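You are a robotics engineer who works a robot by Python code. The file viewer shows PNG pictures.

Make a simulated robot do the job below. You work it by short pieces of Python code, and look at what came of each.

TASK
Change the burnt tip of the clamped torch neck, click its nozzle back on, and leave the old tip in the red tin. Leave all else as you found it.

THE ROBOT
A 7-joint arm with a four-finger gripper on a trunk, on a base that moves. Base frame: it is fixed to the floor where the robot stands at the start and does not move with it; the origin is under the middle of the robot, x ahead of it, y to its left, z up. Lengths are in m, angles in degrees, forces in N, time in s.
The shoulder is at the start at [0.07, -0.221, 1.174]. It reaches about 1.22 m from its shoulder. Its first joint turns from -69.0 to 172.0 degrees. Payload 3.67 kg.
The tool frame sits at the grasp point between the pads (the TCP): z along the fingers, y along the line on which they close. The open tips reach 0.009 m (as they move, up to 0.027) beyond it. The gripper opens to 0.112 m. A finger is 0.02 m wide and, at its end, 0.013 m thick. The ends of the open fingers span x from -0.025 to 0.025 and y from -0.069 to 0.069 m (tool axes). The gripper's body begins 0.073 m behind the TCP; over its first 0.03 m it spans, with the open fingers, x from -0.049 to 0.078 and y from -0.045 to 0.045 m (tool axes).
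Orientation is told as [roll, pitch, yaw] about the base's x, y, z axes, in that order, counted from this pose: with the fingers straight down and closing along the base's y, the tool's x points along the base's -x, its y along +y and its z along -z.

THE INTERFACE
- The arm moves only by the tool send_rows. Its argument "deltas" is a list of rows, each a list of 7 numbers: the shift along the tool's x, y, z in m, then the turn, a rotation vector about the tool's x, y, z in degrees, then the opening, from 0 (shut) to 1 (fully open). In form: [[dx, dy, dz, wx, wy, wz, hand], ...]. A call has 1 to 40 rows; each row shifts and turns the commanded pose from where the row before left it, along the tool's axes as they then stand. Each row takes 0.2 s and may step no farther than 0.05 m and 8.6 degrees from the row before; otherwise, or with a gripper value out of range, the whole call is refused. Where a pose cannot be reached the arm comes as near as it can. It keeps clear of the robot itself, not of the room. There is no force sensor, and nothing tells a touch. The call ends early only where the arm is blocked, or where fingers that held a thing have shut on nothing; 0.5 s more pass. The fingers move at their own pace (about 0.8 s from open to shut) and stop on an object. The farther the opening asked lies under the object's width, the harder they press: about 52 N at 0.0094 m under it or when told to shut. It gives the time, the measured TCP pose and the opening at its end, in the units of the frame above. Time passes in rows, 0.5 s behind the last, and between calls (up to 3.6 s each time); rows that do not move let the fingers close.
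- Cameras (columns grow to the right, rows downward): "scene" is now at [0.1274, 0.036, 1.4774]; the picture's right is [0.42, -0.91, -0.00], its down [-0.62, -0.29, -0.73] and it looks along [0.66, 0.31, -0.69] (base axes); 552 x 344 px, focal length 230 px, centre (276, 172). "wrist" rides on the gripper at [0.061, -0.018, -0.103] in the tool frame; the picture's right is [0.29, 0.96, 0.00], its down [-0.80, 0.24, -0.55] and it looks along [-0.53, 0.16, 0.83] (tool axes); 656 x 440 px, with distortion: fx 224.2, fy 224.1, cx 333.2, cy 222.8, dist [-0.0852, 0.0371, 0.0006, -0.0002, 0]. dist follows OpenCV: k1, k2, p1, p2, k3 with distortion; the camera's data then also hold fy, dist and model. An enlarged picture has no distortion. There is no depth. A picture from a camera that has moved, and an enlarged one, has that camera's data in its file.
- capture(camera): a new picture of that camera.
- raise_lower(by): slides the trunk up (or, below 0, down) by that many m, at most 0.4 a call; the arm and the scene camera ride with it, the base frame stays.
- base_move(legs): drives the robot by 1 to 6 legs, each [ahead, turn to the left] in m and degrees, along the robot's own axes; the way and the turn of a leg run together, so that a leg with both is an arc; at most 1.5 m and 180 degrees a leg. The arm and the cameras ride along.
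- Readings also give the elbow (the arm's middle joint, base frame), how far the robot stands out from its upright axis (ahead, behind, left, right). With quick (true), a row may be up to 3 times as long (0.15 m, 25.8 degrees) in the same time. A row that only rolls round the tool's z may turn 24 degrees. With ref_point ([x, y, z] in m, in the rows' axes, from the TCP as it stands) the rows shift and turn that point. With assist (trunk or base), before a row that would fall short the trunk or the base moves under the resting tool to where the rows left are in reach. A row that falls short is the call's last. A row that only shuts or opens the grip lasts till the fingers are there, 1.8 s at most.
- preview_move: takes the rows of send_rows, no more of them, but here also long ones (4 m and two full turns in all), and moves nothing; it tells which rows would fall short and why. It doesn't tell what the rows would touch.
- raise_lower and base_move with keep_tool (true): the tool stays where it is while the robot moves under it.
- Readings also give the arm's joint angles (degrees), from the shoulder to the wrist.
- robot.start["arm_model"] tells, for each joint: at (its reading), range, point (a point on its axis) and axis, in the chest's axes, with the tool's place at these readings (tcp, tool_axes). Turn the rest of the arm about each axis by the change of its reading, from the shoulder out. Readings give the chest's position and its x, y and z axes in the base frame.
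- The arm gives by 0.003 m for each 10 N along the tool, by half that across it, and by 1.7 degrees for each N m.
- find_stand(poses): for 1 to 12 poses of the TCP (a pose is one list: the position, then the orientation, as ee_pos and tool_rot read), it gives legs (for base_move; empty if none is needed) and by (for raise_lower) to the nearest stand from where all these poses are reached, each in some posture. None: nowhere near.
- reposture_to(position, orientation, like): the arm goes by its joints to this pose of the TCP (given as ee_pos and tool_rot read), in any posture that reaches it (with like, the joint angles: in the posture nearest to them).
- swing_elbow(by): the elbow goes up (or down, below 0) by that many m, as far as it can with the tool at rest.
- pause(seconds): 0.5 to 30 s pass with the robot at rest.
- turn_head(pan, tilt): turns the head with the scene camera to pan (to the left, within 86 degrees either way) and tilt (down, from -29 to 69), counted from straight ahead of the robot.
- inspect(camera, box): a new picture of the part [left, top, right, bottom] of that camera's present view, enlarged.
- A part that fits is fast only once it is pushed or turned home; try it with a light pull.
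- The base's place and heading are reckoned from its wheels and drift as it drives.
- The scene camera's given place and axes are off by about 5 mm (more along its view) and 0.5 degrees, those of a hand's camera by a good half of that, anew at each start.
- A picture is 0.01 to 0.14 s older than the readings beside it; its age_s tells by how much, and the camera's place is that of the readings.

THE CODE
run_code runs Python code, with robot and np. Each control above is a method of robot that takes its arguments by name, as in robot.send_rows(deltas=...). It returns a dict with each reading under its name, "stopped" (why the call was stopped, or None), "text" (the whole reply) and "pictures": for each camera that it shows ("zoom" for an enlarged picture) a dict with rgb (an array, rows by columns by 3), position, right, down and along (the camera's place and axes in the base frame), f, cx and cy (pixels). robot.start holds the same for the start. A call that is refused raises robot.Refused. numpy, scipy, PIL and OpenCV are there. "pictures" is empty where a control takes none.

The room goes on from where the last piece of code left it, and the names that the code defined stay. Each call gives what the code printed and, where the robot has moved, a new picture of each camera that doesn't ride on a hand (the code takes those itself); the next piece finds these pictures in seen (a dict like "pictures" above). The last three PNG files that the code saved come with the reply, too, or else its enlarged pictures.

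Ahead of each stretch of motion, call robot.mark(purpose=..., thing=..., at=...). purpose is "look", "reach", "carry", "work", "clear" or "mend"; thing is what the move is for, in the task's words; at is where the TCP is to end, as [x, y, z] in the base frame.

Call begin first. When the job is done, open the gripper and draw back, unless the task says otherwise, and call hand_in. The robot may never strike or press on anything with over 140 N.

Request:
begin()

```text
The code runs in /workdir/runs/start0.
clock: 0.0
ee_pos: [0.4722, 0.2509, 1.0716]
tool_rot: [0.0, 0.0, 0.0]
finger_gap: 0.1117
joint angles: [116.9, 3.1, 81.5, 110.4, 113.5, 75.0, -77.8]
elbow: [0.5362, -0.214, 1.4047]
trunk travel left (down, up): [-0.622, 0.218]
robot x, y, heading: [-0.0052, 0.0001, -0.1]
stands out: [0.625, 0.28, 0.329, 0.3]
chest position: [0.0006, -0.0003, 1.1726]
chest axes: [[1.0, 0.0, -0.0002], [0.0, 1.0, 0.0001], [0.0002, -0.0001, 1.0]]
head pan, tilt: [25.1, 43.3]
at 0 s; pictures: scene
```

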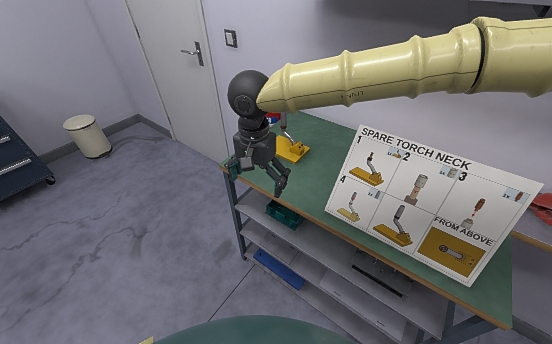

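```python
from PIL import Image
import json
print({k:v for k,v in robot.start.items() if k!='pictures'})
def save(p,name,scale=1):
    im=Image.fromarray(p['rgb'])
    if scale!=1: im=im.resize((int(im.width*scale),int(im.height*scale)),Image.LANCZOS)
    im.save(name)
r=robot.inspect(camera='scene',box=[320,115,552,295]); print(r['text']); print(r['pictures'].keys()); save(r['pictures']['zoom'],'a.png')
print(r['pictures']['zoom']['rgb'].shape)
r=robot.capture(camera='wrist'); save(r['pictures']['wrist'],'b.png',1.5)
print({k:v for k,v in r['pictures']['wrist'].items() if k!='rgb'})
r=robot.inspect(camera='scene',box=[230,90,340,180]); save(r['pictures']['zoom'],'c.png')
```

```text
{'stopped': None, 'text': 'clock: 0.0\nee_pos: [0.4722, 0.2509, 1.0716]\ntool_rot: [0.0, 0.0, 0.0]\nfinger_gap: 0.1117\njoint angles: [116.9, 3.1, 81.5, 110.4, 113.5, 75.0, -77.8]\nelbow: [0.5362, -0.214, 1.4047]\ntrunk travel left (down, up): [-0.622, 0.218]\nrobot x, y, heading: [-0.0052, 0.0001, -0.1]\nstands out: [0.625, 0.28, 0.329, 0.3]\nchest position: [0.0006, -0.0003, 1.1726]\nchest axes: [[1.0, 0.0, -0.0002], [0.0, 1.0, 0.0001], [0.0002, -0.0001, 1.0]]\nhead pan, tilt: [25.1, 43.3]', 'clock': 0.0, 'ee_pos': [0.4722, 0.2509, 1.0716], 'tool_rot': [0.0, 0.0, 0.0], 'finger_gap': 0.1117, 'joint angles': [116.9, 3.1, 81.5, 110.4, 113.5, 75.0, -77.8], 'elbow': [0.5362, -0.214, 1.4047], 'trunk travel left (down, up)': [-0.622, 0.218], 'robot x, y, heading': [-0.0052, 0.0001, -0.1], 'stands out': [0.625, 0.28, 0.329, 0.3], 'chest position': [0.0006, -0.0003, 1.1726], 'chest axes': [[1.0, 0.0, -0.0002], [0.0, 1.0, 0.0001], [0.0002, -0.0001, 1.0]], 'head pan, tilt': [25.1, 43.3], 'arm_model': {'at': [116.92, 3.09, 81.47, 110.43, 113.51, 74.98, -77.8], 'range': [[-66.0, 170.0], [-23.0, 147.0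], [-147.0, 147.0], [2.0, 144.0], [-164.0, 164.0], [-115.0, 115.0], [-172.0, 172.0]], 'point': [[0.0698, -0.136, 0.0001], [0.0698, -0.2214, 0.0001], [0.2087, -0.2298, 0.0707], [0.5369, -0.2133, 0.2313], [0.5377, -0.0575, 0.2056], [0.4714, 0.2507, 0.121], [0.4714, 0.2507, 0.066]], 'axis': [[0.0, -1.0, 0.0001], [0.4528, -0.0001, -0.8916], [0.8903, -0.0539, 0.4522], [-0.4407, 0.1482, 0.8853], [-0.2032, 0.9442, -0.2592], [-0.9776, -0.2106, -0.0007], [0.0007, 0.0, -1.0]], 'slides': [False, False, False, False, False, False, False], 'tcp': [0.4715, 0.2507, -0.1005], 'tool_axes': [[-1.0, 0.0007, -0.0007], [0.0007, 1.0, 0.0], [0.0007, 0.0, -1.0]]}}
1.91 times; it has an f, cx and cy of its own
dict_keys(['zoom'])
(344, 552, 3)
{'position': array([0.4101, 0.2323, 1.1758]), 'right': array([-2.866e-01,  9.581e-01,  7.000e-04]), 'down': array([0.798 , 0.2382, 0.5537]), 'along': array([ 0.5303,  0.1592, -0.8328]), 'f': 224.2, 'cx': 333.2, 'cy': 222.8, 'fy': 224.1, 'dist': array([-0.0852,  0.0371,  0.0006, -0.0002,  0.    ]), 'model': 'radial', 'age_s': 0.026}
at 0 s; pictures: a.png, b.png, c.png
```

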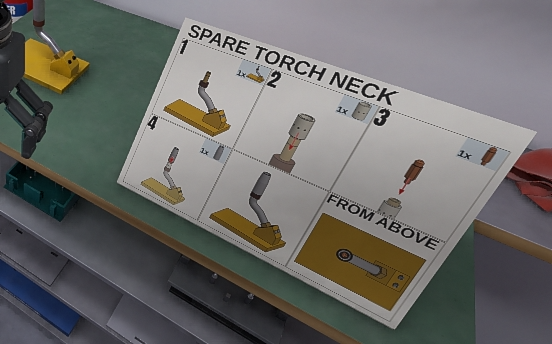

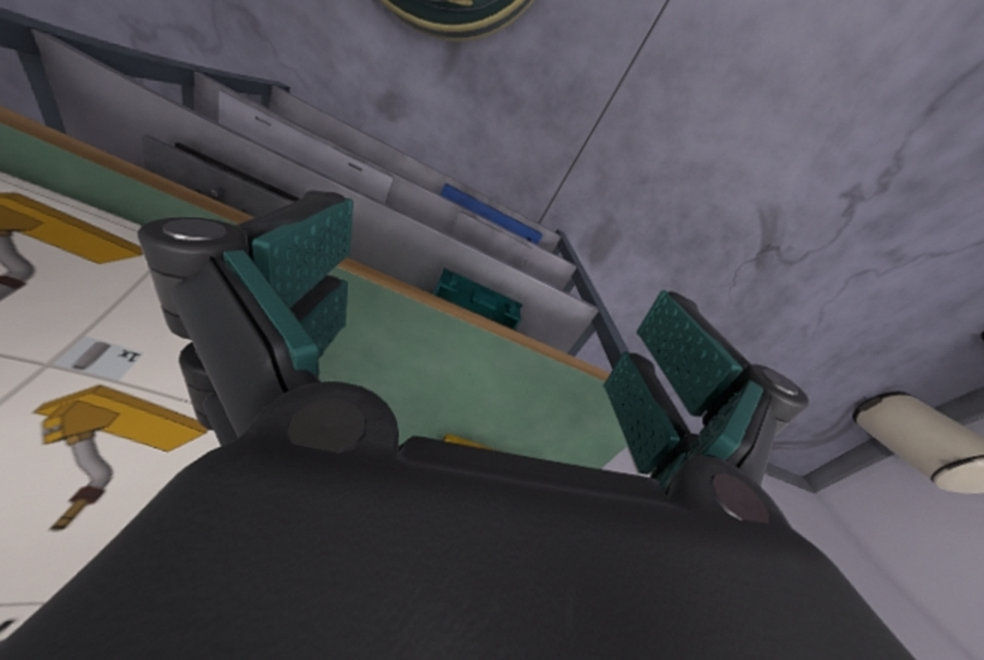

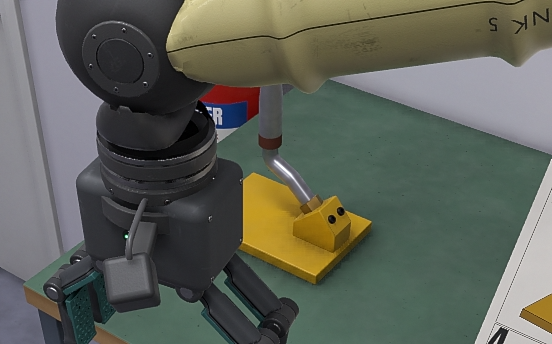

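```python
def zoom(box,name,cam='scene',scale=2):
    r=robot.inspect(camera=cam,box=box); p=r['pictures']['zoom']; save(p,name,scale); return p
zoom([345,125,435,190],'a.png');zoom([385,150,475,215],'b.png');zoom([440,170,530,235],'c.png')
```

```text
at 0 s; pictures: a.png, b.png, c.png
```

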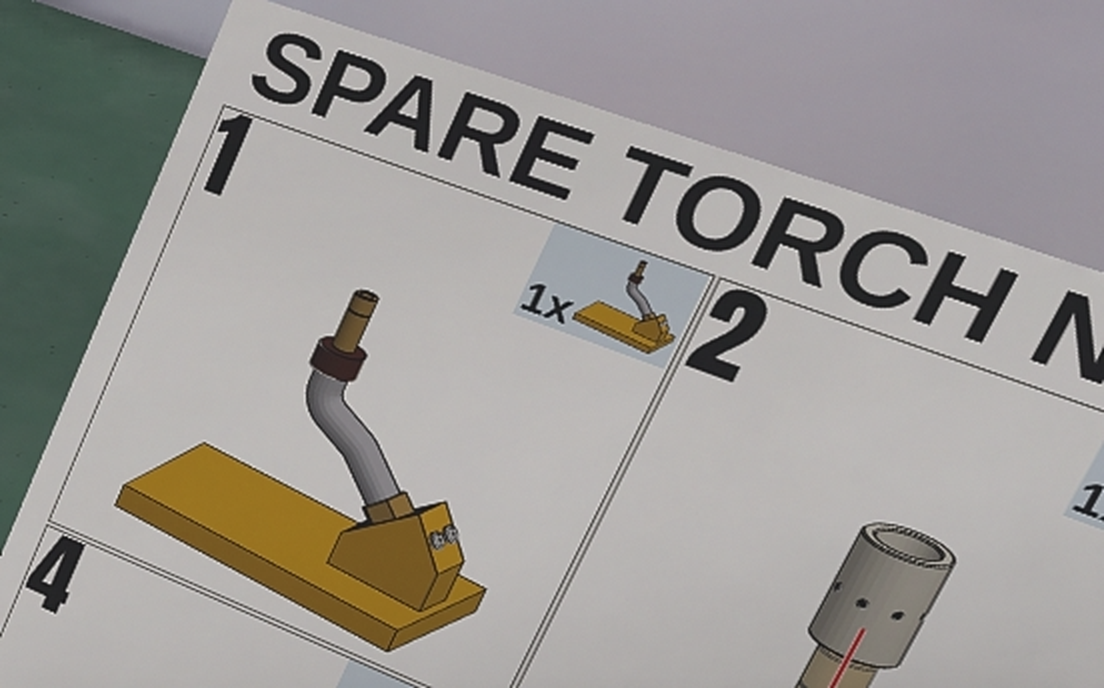

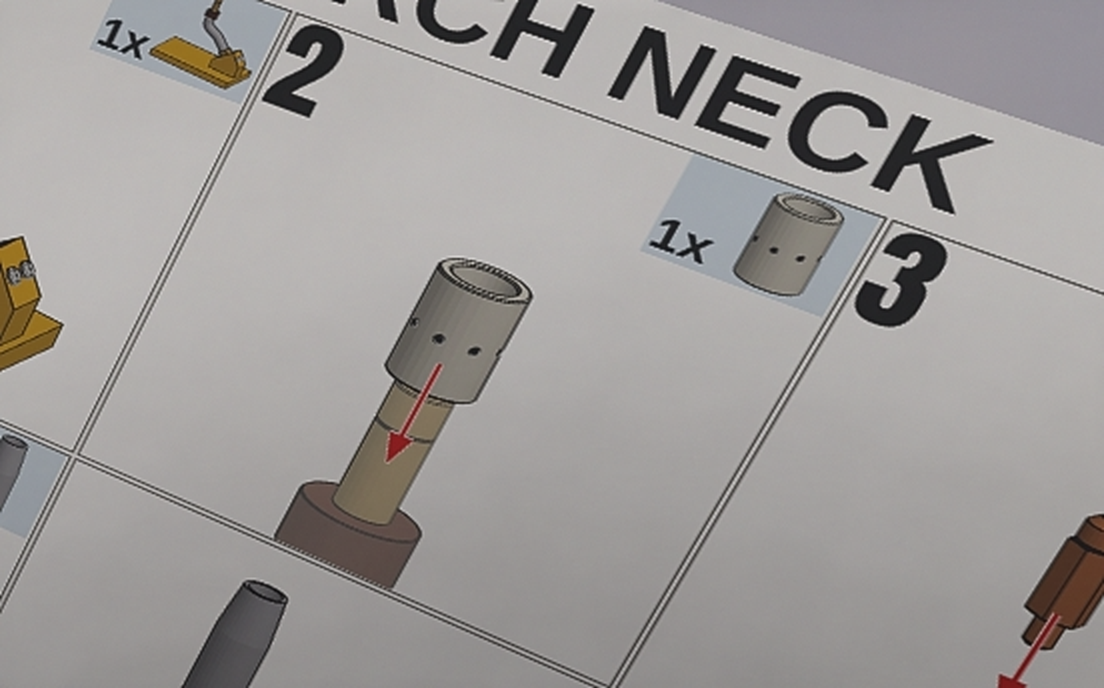

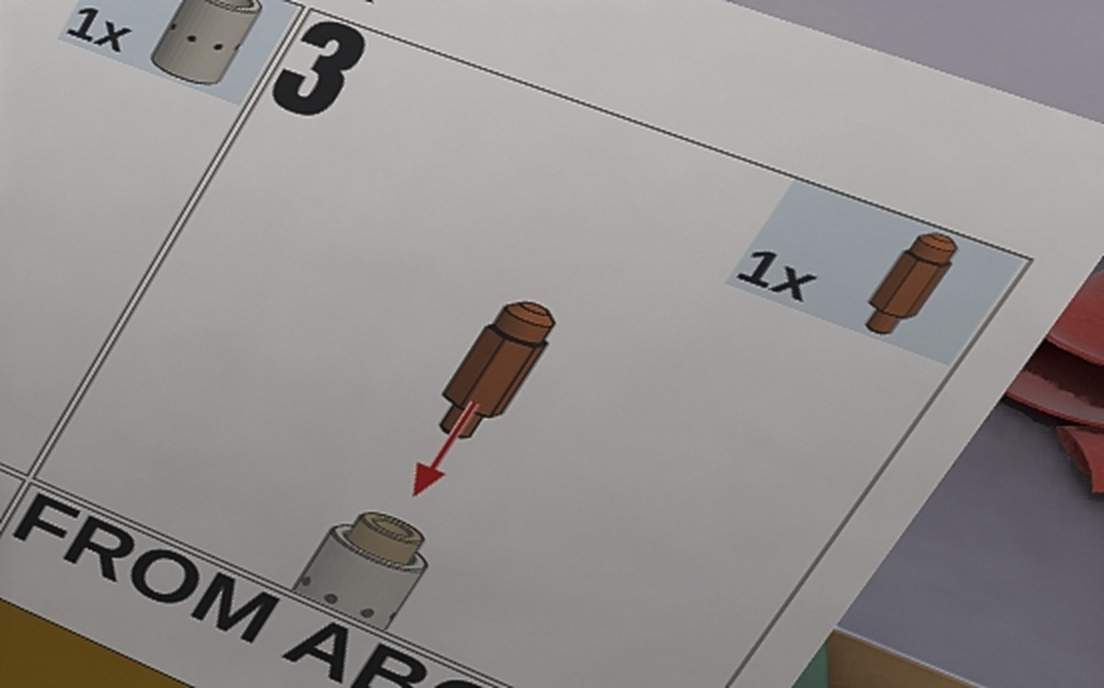

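```python
zoom([320,170,410,235],'a.png');zoom([360,195,450,260],'b.png');zoom([410,215,500,285],'c.png')
```

```text
at 0 s; pictures: a.png, b.png, c.png
```

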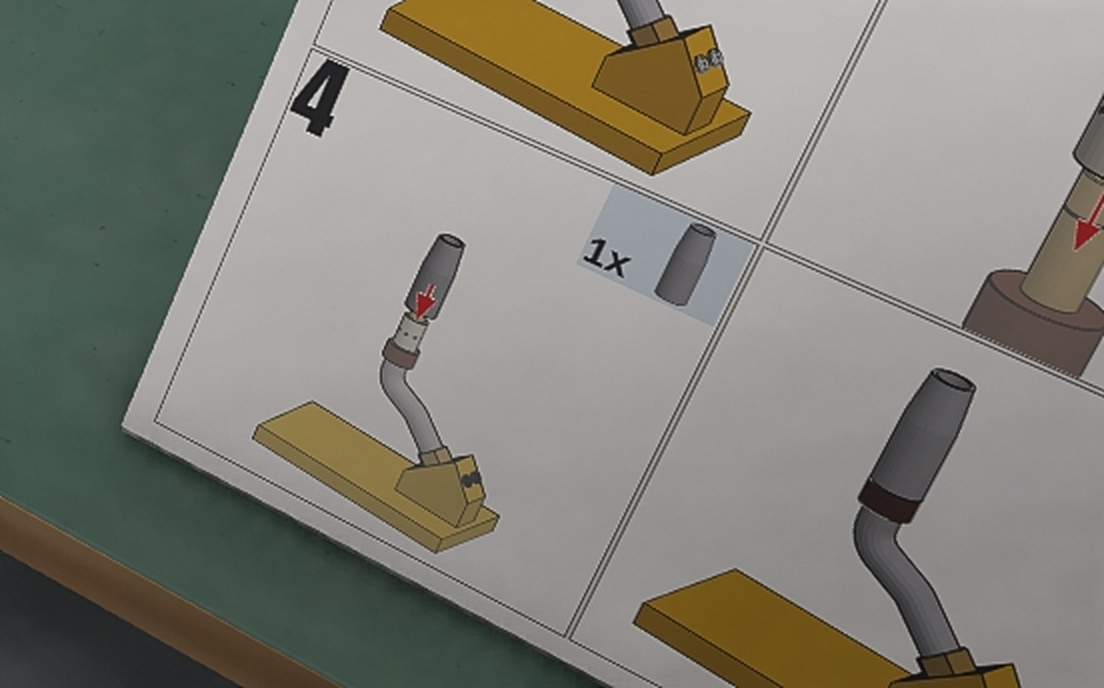

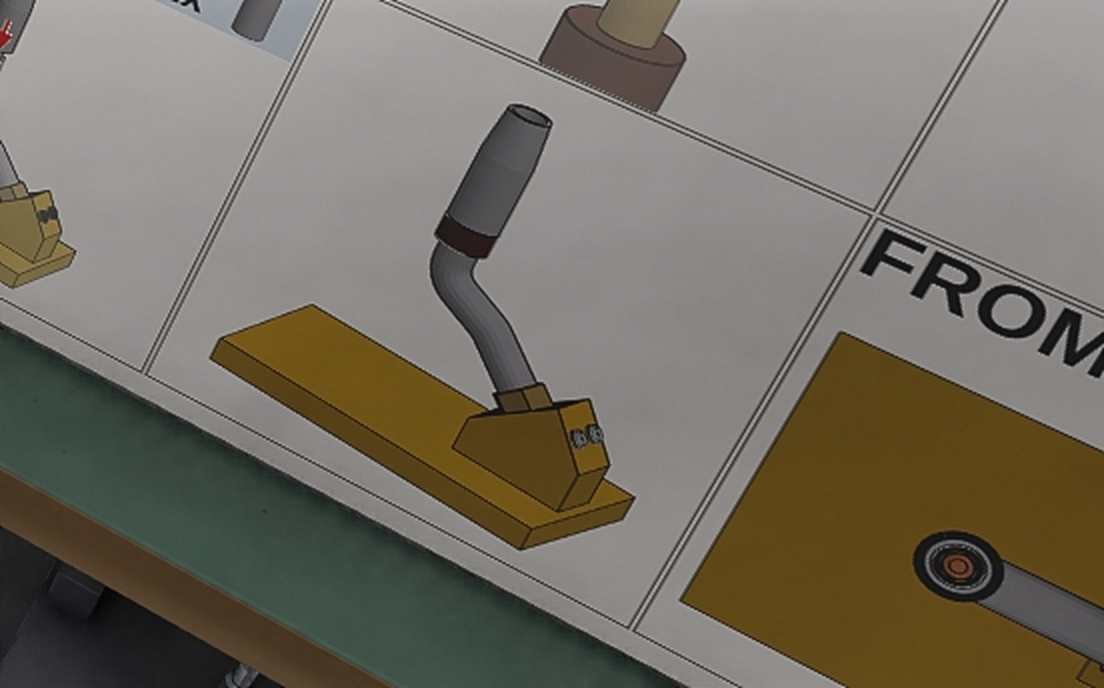

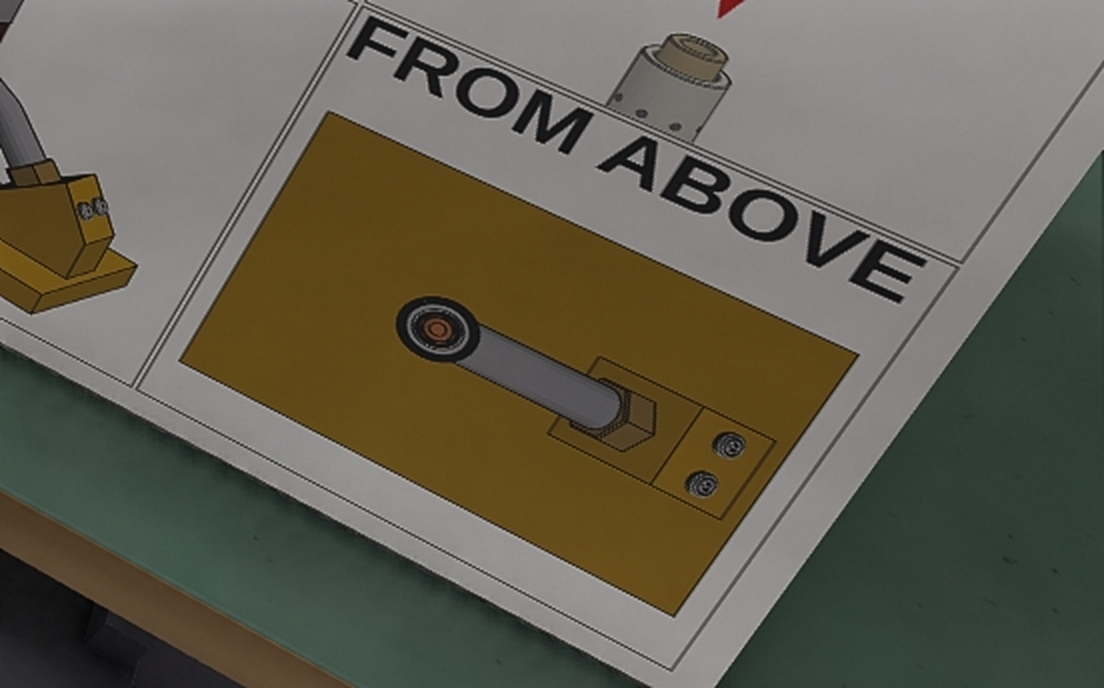

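```python
import cv2
from scipy.spatial.transform import Rotation as Rot
def ray(p,u,v):
    if 'dist' in p and p.get('dist') is not None and np.any(p['dist']):
        K=np.array([[p['f'],0,p['cx']],[0,p.get('fy',p['f']),p['cy']],[0,0,1]])
        x,y=cv2.undistortPointsIter(np.array([[[u,v]]],float),K,np.array(p['dist']),None,None,(3,100,1e-9))[0,0]
    else:
        x=(u-p['cx'])/p['f']; y=(v-p['cy'])/p.get('fy',p['f'])
    d=np.array(p['along'])+x*np.array(p['right'])+y*np.array(p['down'])
    return np.array(p['position']),d/np.linalg.norm(d)
def onz(p,u,v,z):
    o,d=ray(p,u,v); return o+d*(z-o[2])/d[2]
def proj(p,X):
    X=np.array(X,float); q=X-np.array(p['position'])
    x=q@np.array(p['right']);y=q@np.array(p['down']);z=q@np.array(p['along'])
    x=x/z;y=y/z
    if 'dist' in p and p.get('dist') is not None:
        k1,k2,p1,p2,k3=p['dist'];r2=x*x+y*y;s=1+k1*r2+k2*r2*r2+k3*r2**3
        x,y=x*s+2*p1*x*y+p2*(r2+2*x*x),y*s+p1*(r2+2*y*y)+2*p2*x*y
    return np.stack([p['cx']+p['f']*x,p['cy']+p.get('fy',p['f'])*y],-1)
def tri(rays):
    A=np.zeros((3,3));b=np.zeros(3)
    for o,d in rays:
        M=np.eye(3)-np.outer(d,d);A+=M;b+=M@o
    X=np.linalg.solve(A,b)
    return X,[float(np.linalg.norm(np.cross(X-o,d))) for o,d in rays]
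S0=robot.capture(camera='scene')['pictures']['scene']; W0=robot.capture(camera='wrist')['pictures']['wrist']
print({k:v for k,v in S0.items() if k!='rgb'})
save(S0,'a.png',2.5)
zs=zoom([205,130,297,200],'b.png')
print({k:v for k,v in zs.items() if k!='rgb'})
zw=zoom([220,150,440,330],'c.png','wrist',1.5)
print({k:v for k,v in zw.items() if k!='rgb'}, zw['rgb'].shape)
```

```text
{'position': array([0.1274, 0.036 , 1.4774]), 'right': array([ 4.242e-01, -9.055e-01, -2.000e-04]), 'down': array([-0.6213, -0.2909, -0.7275]), 'along': array([ 0.6588,  0.3088, -0.6861]), 'f': 229.8, 'cx': 276.0, 'cy': 172.0, 'age_s': 0.042}
{'position': array([0.1274, 0.036 , 1.4774]), 'right': array([ 4.242e-01, -9.055e-01, -2.000e-04]), 'down': array([-0.6213, -0.2909, -0.7275]), 'along': array([ 0.6588,  0.3088, -0.6861]), 'f': 1129.1, 'cx': 398.9, 'cy': 206.4, 'age_s': 0.042}
{'position': array([0.4101, 0.2323, 1.1758]), 'right': array([-2.866e-01,  9.581e-01,  7.000e-04]), 'down': array([0.798 , 0.2382, 0.5537]), 'along': array([ 0.5303,  0.1592, -0.8328]), 'f': 535.4, 'cx': 335.9, 'cy': 178.9, 'age_s': 0.026} (444, 656, 3)
at 0 s; pictures: a.png, b.png, c.png
```

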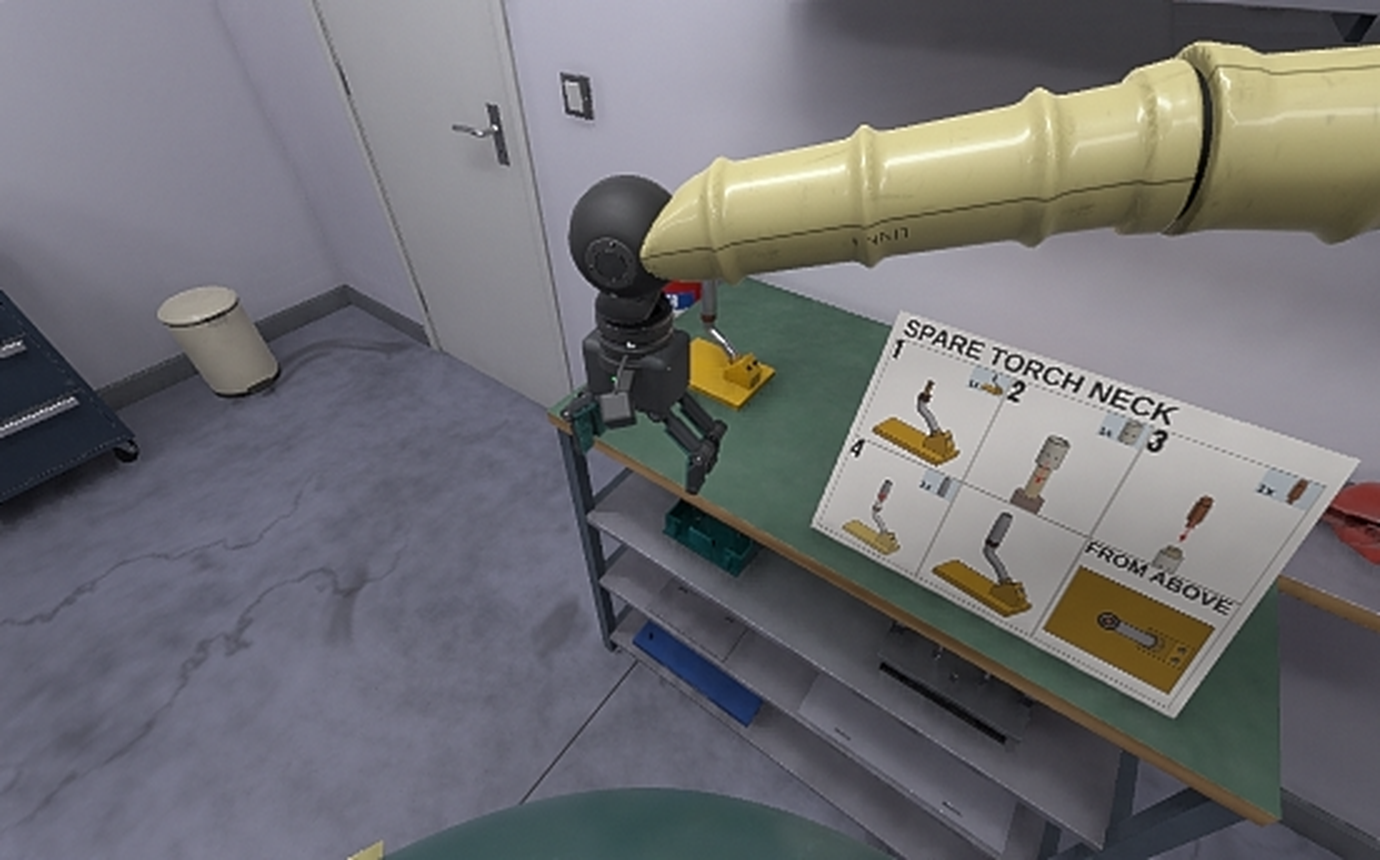

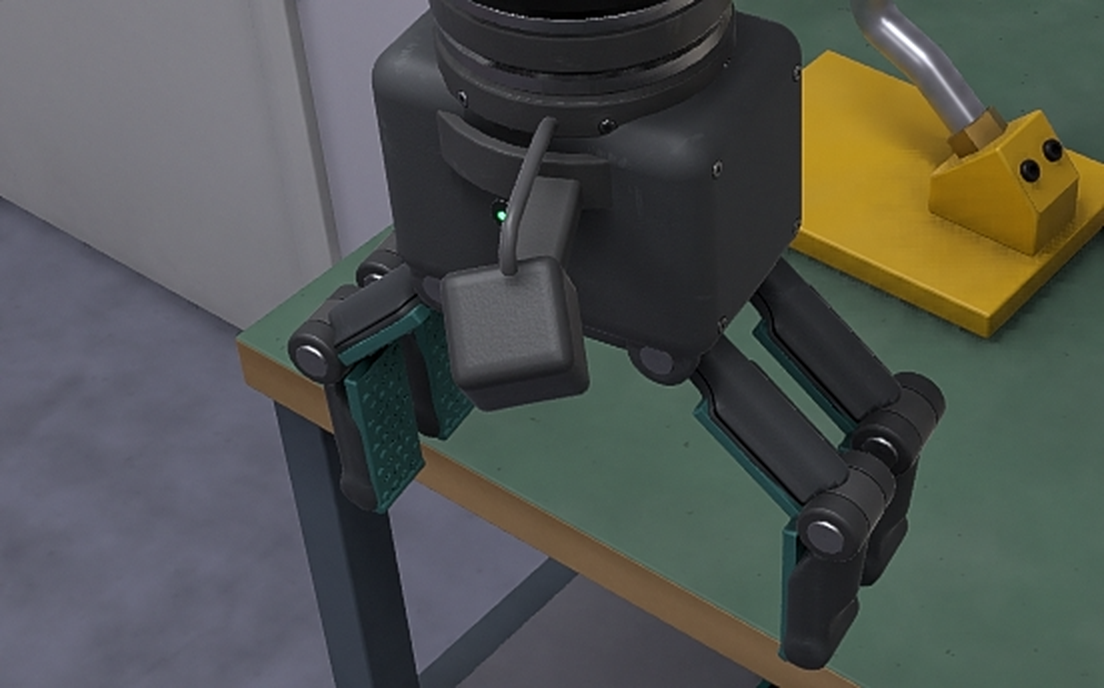

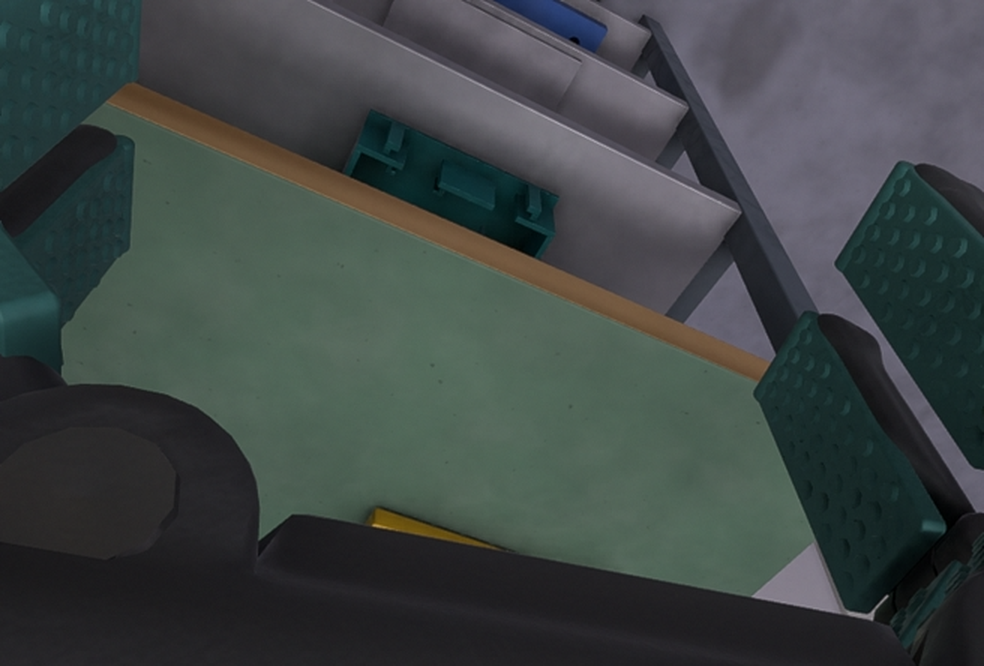

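```python
X,e=tri([ray(zs,989/2,338/2),ray(zw,376/1.5,508/1.5)]);print(X,e)
zt=X[2]
for u,v in [(238/2,340/2),(860/2,686/2),(830/2,50/2)]: print(onz(zs,u,v,zt))
for u,v in [(1279,818),(750,279),(812,526),(1175,716),(775,375)]: print(onz(S0,u/2.5,v/2.5,zt))
for u,v in [(108,102),(757,382),(812,545),(752,596)]: print('w',onz(zw,u/1.5,v/1.5,zt))
```

```text
[0.82326967 0.27138287 0.83518348] [0.0014195021517839235, 0.0014195021517837692]
[0.68342633 0.56195716 0.83518348]
[0.62128165 0.24229507 0.83518348]
[0.9901213  0.42255962 0.83518348]
[ 0.49501565 -0.40901086  0.83518348]
[1.25168998 0.41321452 0.83518348]
[0.64029454 0.0899874  0.83518348]
[ 0.56084865 -0.3318048   0.83518348]
[0.9410467  0.24713695 0.83518348]
w [0.59203523 0.10207085 0.83518348]
w [0.65979084 0.45581077 0.83518348]
w [0.77907341 0.55544718 0.83518348]
w [0.84089965 0.54245303 0.83518348]
at 0 s; pictures: none, as the robot has not moved
```

```python
for z in (0.05,0.15,0.25,0.35): print(z,onz(W0,470/1.5,40/1.5,z))
n=np.array([0.982,-0.191,0]);t=np.array([0.191,0.982,0])
def onplane(p,u,v,nn,c):
    o,d=ray(p,u,v); return o+d*(c-o@nn)/(d@nn)
print(onplane(S0,708/2.5,317/2.5,n,0.817))
def sim(legs,x=0,y=0,h=0):
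    out=[]
    for a,tu in legs:
        for i in range(50):
            hh=np.radians(h+tu/100); x+=a/50*np.cos(hh); y+=a/50*np.sin(hh); h+=tu/50
        out.append((round(x,3),round(y,3),round(h,1),round(x*n[0]+y*n[1],3)))
    return out
print(sim([[0.08,66],[0.40,0],[0.08,-68]]))
print(robot.find_stand(poses=[[0.9,0.36,1.0,0,0,0],[1.05,0.48,1.0,0,0,0],[0.8,0.45,0.87,0,0,0]])['text'])
```

```text
0.05 [0.26223945 0.10766925 0.05      ]
0.15 [0.27537327 0.11873967 0.15      ]
0.25 [0.28850709 0.12981008 0.25      ]
0.35 [0.30164091 0.1408805  0.35      ]
[0.90311394 0.36574809 0.94709122]
[(np.float64(0.063), np.float64(0.041), 66.0, np.float64(0.054)), (np.float64(0.226), np.float64(0.407), 66.0, np.float64(0.144)), (np.float64(0.29), np.float64(0.447), -2.0, np.float64(0.2))]
legs: [[0.0, 45.0], [0.4243, 0.0], [0.0, -45.0]]
by: 0.0
at 0 s; pictures: scene
```

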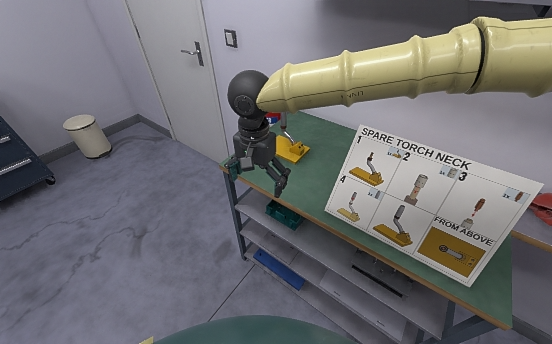

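```python
print(sim([[0.08,66],[0.39,0],[0.08,-66]]))
robot.mark(purpose='reach',thing='nozzle of the torch neck',at=[0.76,0.69,1.07])
r=robot.base_move(legs=[[0.08,66],[0.39,0],[0.08,-66]]);print(r['text'])
robot.mark(purpose='look',thing='torch neck',at=r['ee_pos'])
r=robot.turn_head(pan=-3,tilt=42);print(r['text'])
S1=robot.capture(camera='scene')['pictures']['scene'];save(S1,'a.png',2.5)
W1=robot.capture(camera='wrist')['pictures']['wrist'];save(W1,'b.png',1.5)
```

```text
[(np.float64(0.063), np.float64(0.041), 66.0, np.float64(0.054)), (np.float64(0.222), np.float64(0.397), 66.0, np.float64(0.142)), (np.float64(0.286), np.float64(0.439), -0.0, np.float64(0.197))]
clock: 8.3
ee_pos: [0.7612, 0.6609, 1.0721]
tool_rot: [-0.1, 0.0, -1.7]
finger_gap: 0.1117
joint angles: [116.9, 3.1, 81.5, 110.5, 113.5, 75.0, -77.8]
elbow: [0.8128, 0.1954, 1.4026]
trunk travel left (down, up): [-0.622, 0.218]
robot x, y, heading: [0.2816, 0.4243, -1.7]
stands out: [0.625, 0.28, 0.329, 0.3]
chest position: [0.284, 0.4247, 1.1729]
chest axes: [[0.9996, -0.0295, -0.0001], [0.0295, 0.9996, -0.0001], [0.0001, 0.0001, 1.0]]
head pan, tilt: [25.1, 43.3]
clock: 9.6
ee_pos: [0.7611, 0.661, 1.072]
tool_rot: [-0.1, 0.0, -1.7]
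finger_gap: 0.1117
joint angles: [116.9, 3.1, 81.5, 110.5, 113.5, 75.0, -77.8]
elbow: [0.8148, 0.195, 1.4043]
trunk travel left (down, up): [-0.622, 0.218]
robot x, y, heading: [0.2815, 0.4243, -1.6]
stands out: [0.625, 0.28, 0.328, 0.3]
chest position: [0.284, 0.4244, 1.1729]
chest axes: [[0.9996, -0.0285, -0.0002], [0.0285, 0.9996, 0.0001], [0.0002, -0.0001, 1.0]]
head pan, tilt: [-2.9, 41.9]
at 10 s; pictures: scene, a.png, b.png
```

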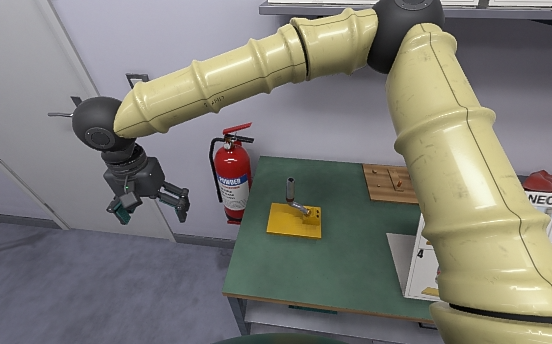

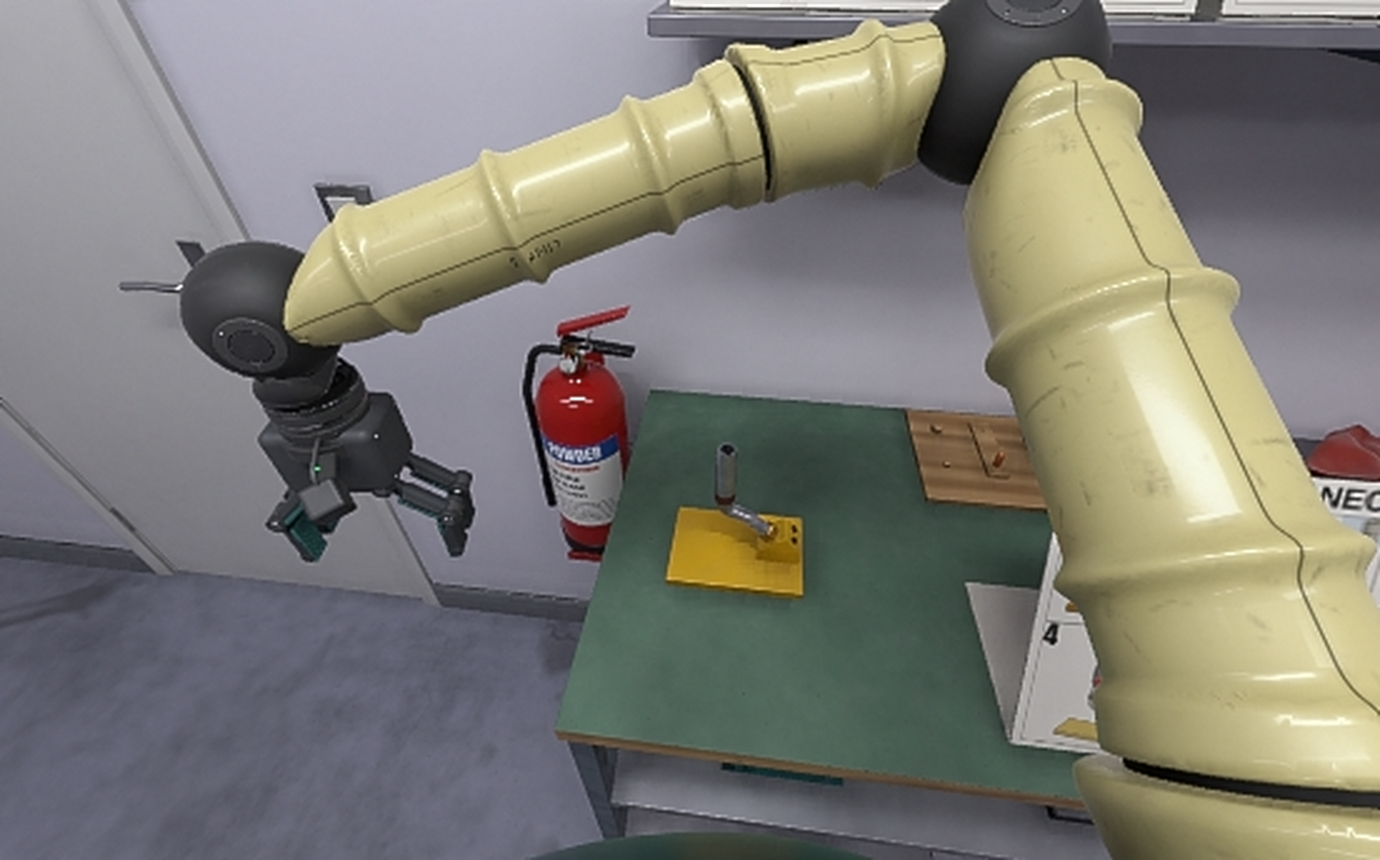

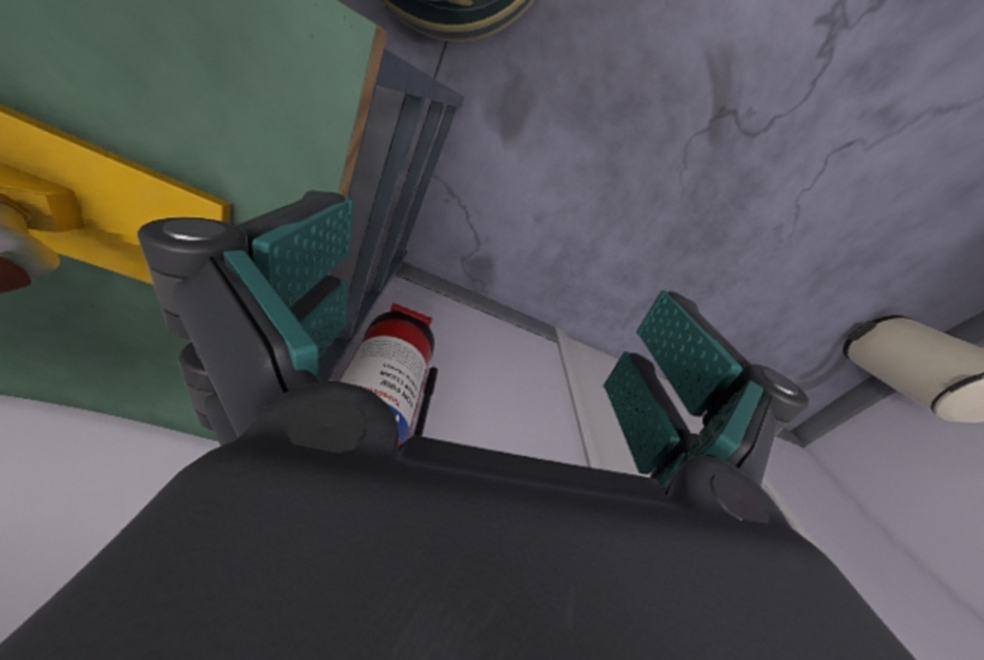

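```python
zb=zoom([355,150,447,208],'a.png')
zn=zoom([245,170,337,228],'b.png')
zp=zoom([250,190,342,248],'c.png')
print({k:v for k,v in zn.items() if k!='rgb'})
```

```text
{'position': array([0.4189, 0.4155, 1.4795]), 'right': array([-7.950e-02, -9.968e-01, -1.000e-04]), 'down': array([-0.6663,  0.0532, -0.7438]), 'along': array([ 0.7414, -0.0591, -0.6684]), 'f': 1362.7, 'cx': 187.0, 'cy': 11.9, 'age_s': 0.033}
at 10 s; pictures: a.png, b.png, c.png
```

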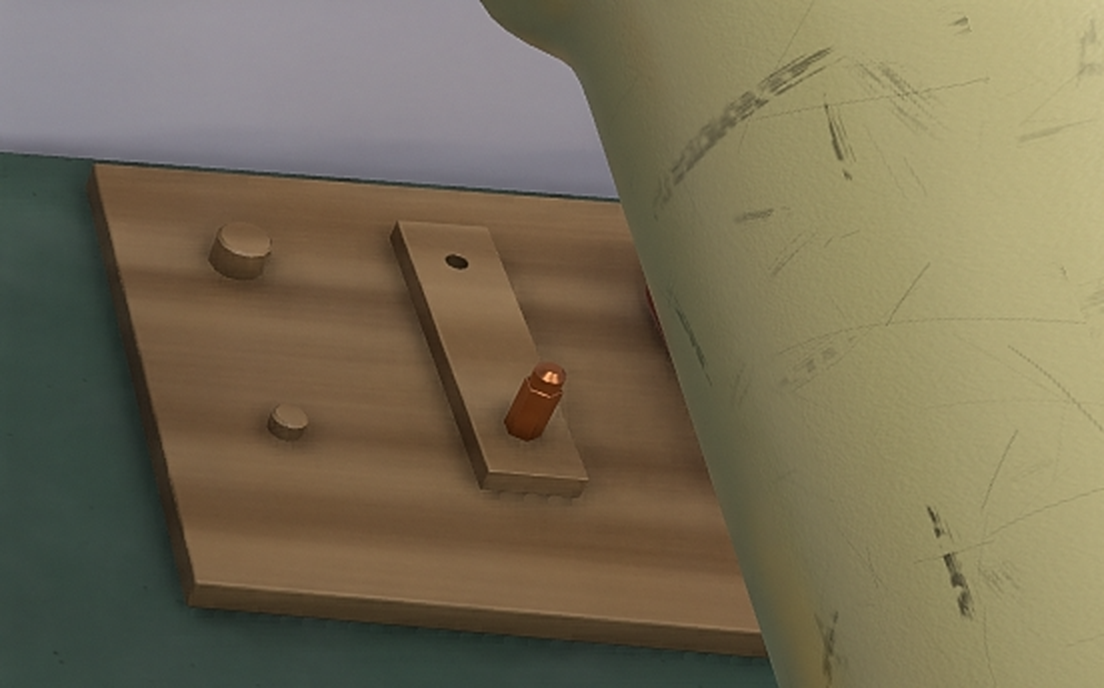

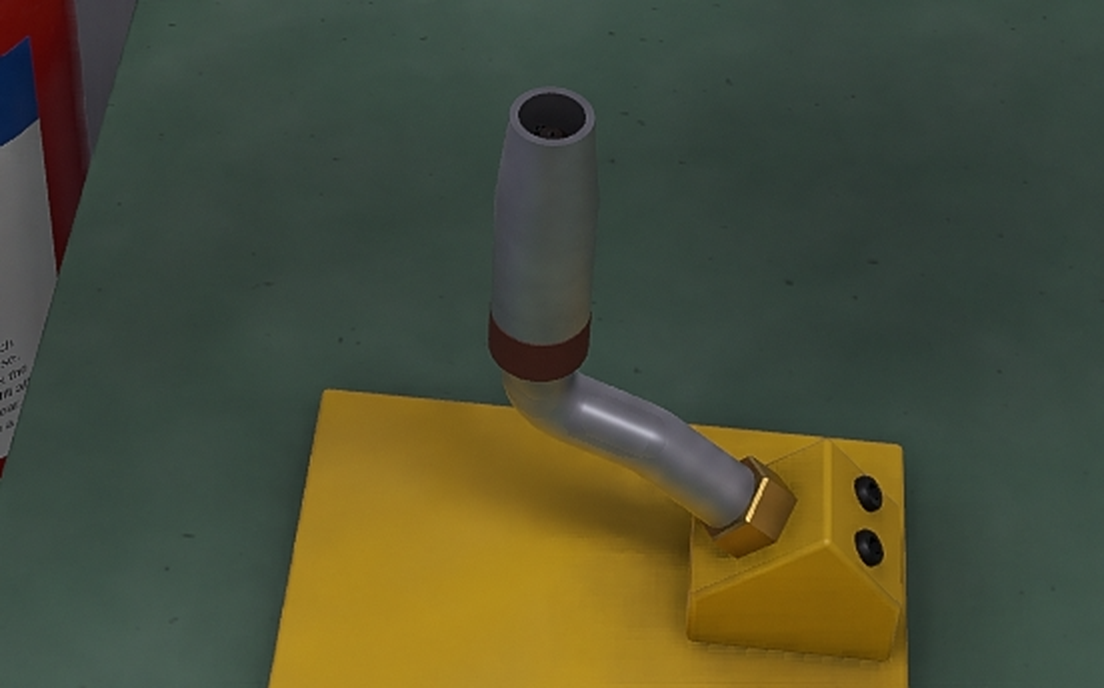

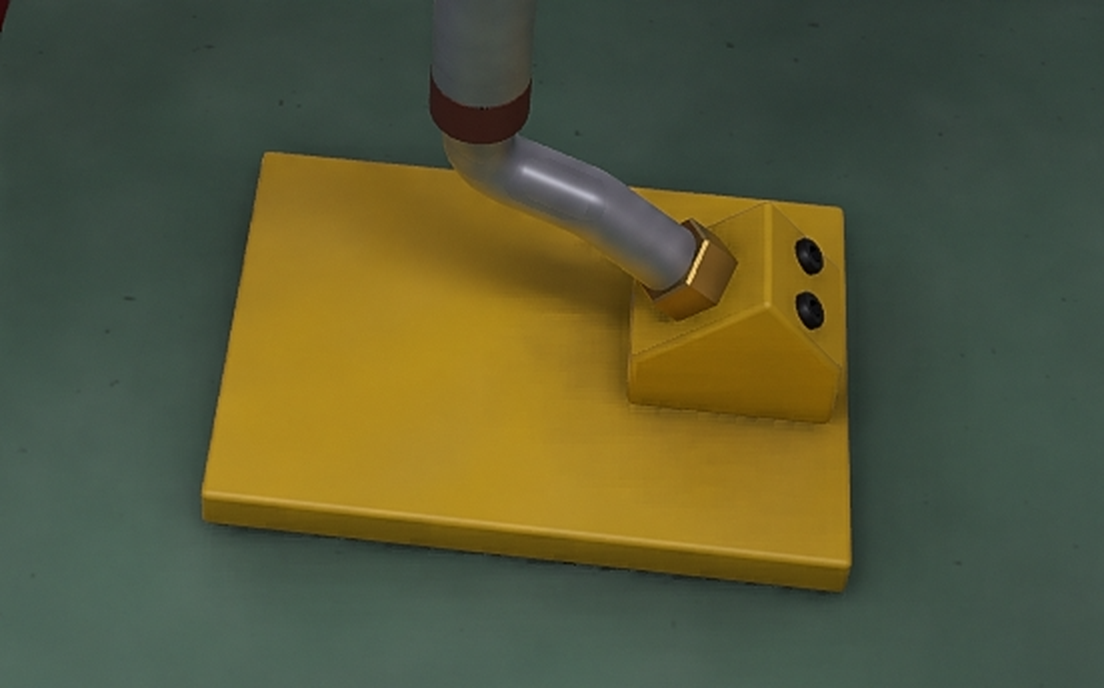

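```python
zw1=zoom([60,80,200,200],'a.png','wrist',1.5)
zw2=zoom([200,0,310,74],'b.png','wrist',1.5)
zs2=zoom([200,260,292,318],'c.png')
for nm,(u,v),z in [('tip',(525,428),0.857),('bigpeg',(237,262),0.847),('smallpeg',(287,428),0.847),('tin',(650,300),0.85),('board nl',(189,605),0.835),('board fl',(95,164),0.847)]:
    print(nm,onz(zb,u/2,v/2,z))
for u,v in [(202,520),(844,592)]: print(onz(zp,u/2,v/2,0.835))
for u,v in [(264,153),(843,208)]: print(onz(zp,u/2,v/2,0.847))
for u,v in [(556,731),(651,391),(965,583),(1010,743)]: print(onz(S1,u/2.5,v/2.5,0.835))
```

```text
tip [ 0.99264513 -0.09737913  0.857     ]
bigpeg [ 1.08769672 -0.04436583  0.847     ]
smallpeg [ 1.00801888 -0.02851571  0.847     ]
tin [ 1.05456589 -0.17451701  0.85      ]
board nl [0.94699241 0.02495185 0.835     ]
board fl [ 1.14325225 -0.01424329  0.847     ]
[0.83837983 0.41288514 0.835     ]
[0.80273001 0.24359545 0.835     ]
[0.9565868  0.38803842 0.847     ]
[0.92178106 0.21847418 0.847     ]
[0.6691557  0.53810012 0.835     ]
[1.24502445 0.42066976 0.835     ]
[0.81004458 0.02719656 0.835     ]
[0.61945029 0.06414189 0.835     ]
at 10 s; pictures: a.png, b.png, c.png
```

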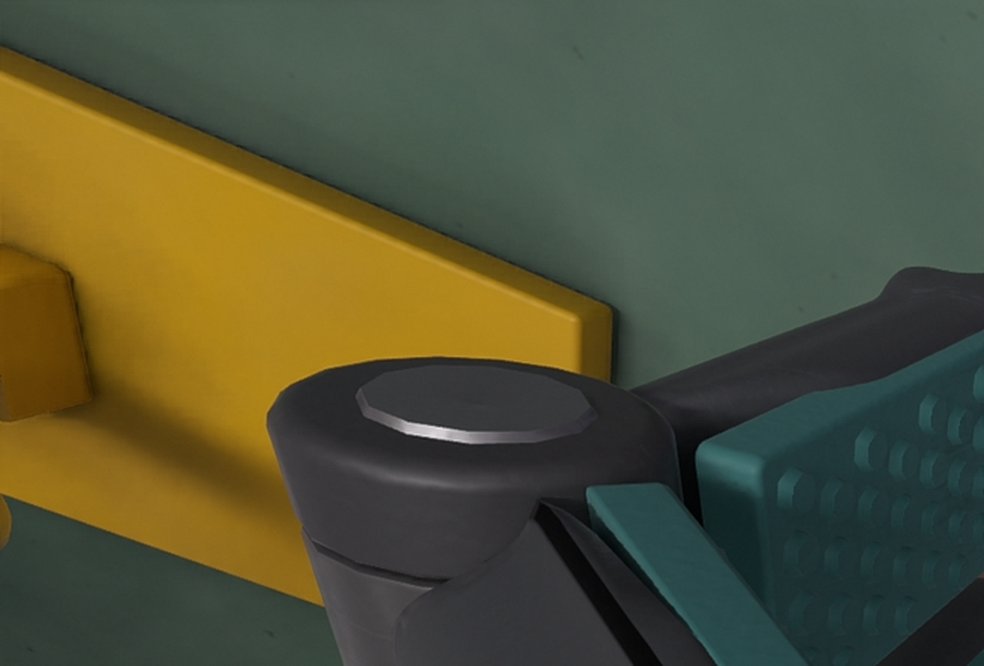

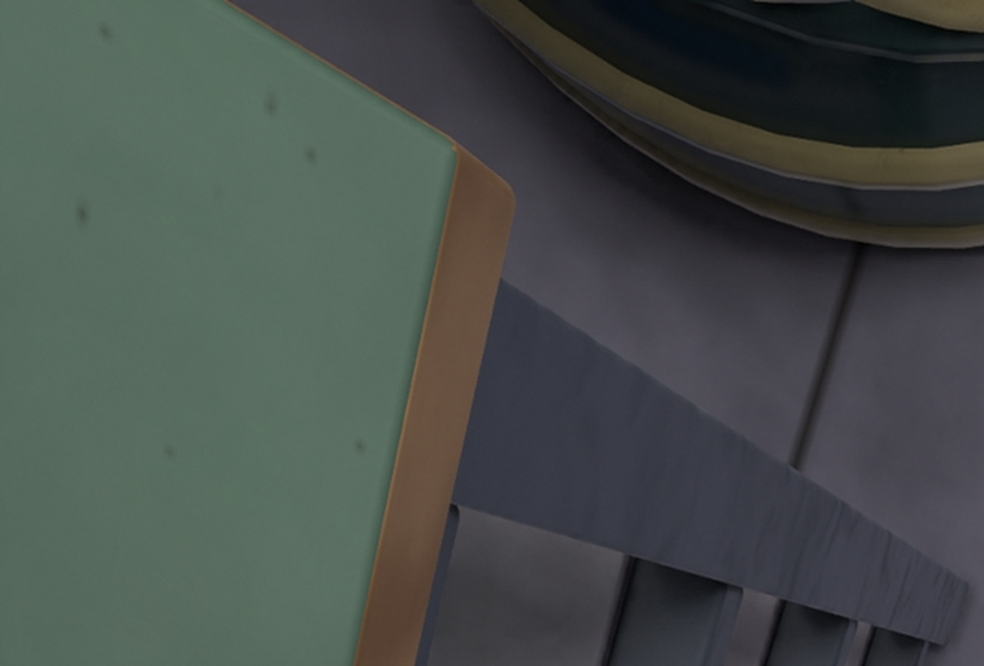

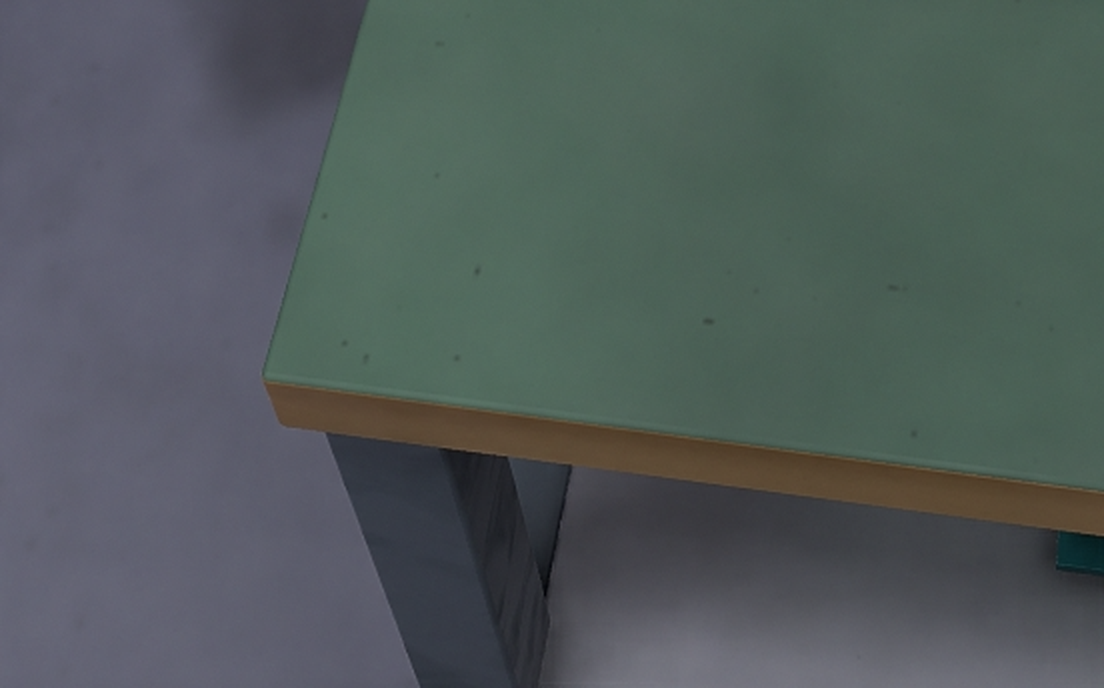

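```python
zsh=zoom([235,0,345,68],'a.png')
zsh2=zoom([430,0,552,76],'b.png')
zsh3=zoom([460,150,552,230],'c.png')
```

```text
at 10 s; pictures: a.png, b.png, c.png
```

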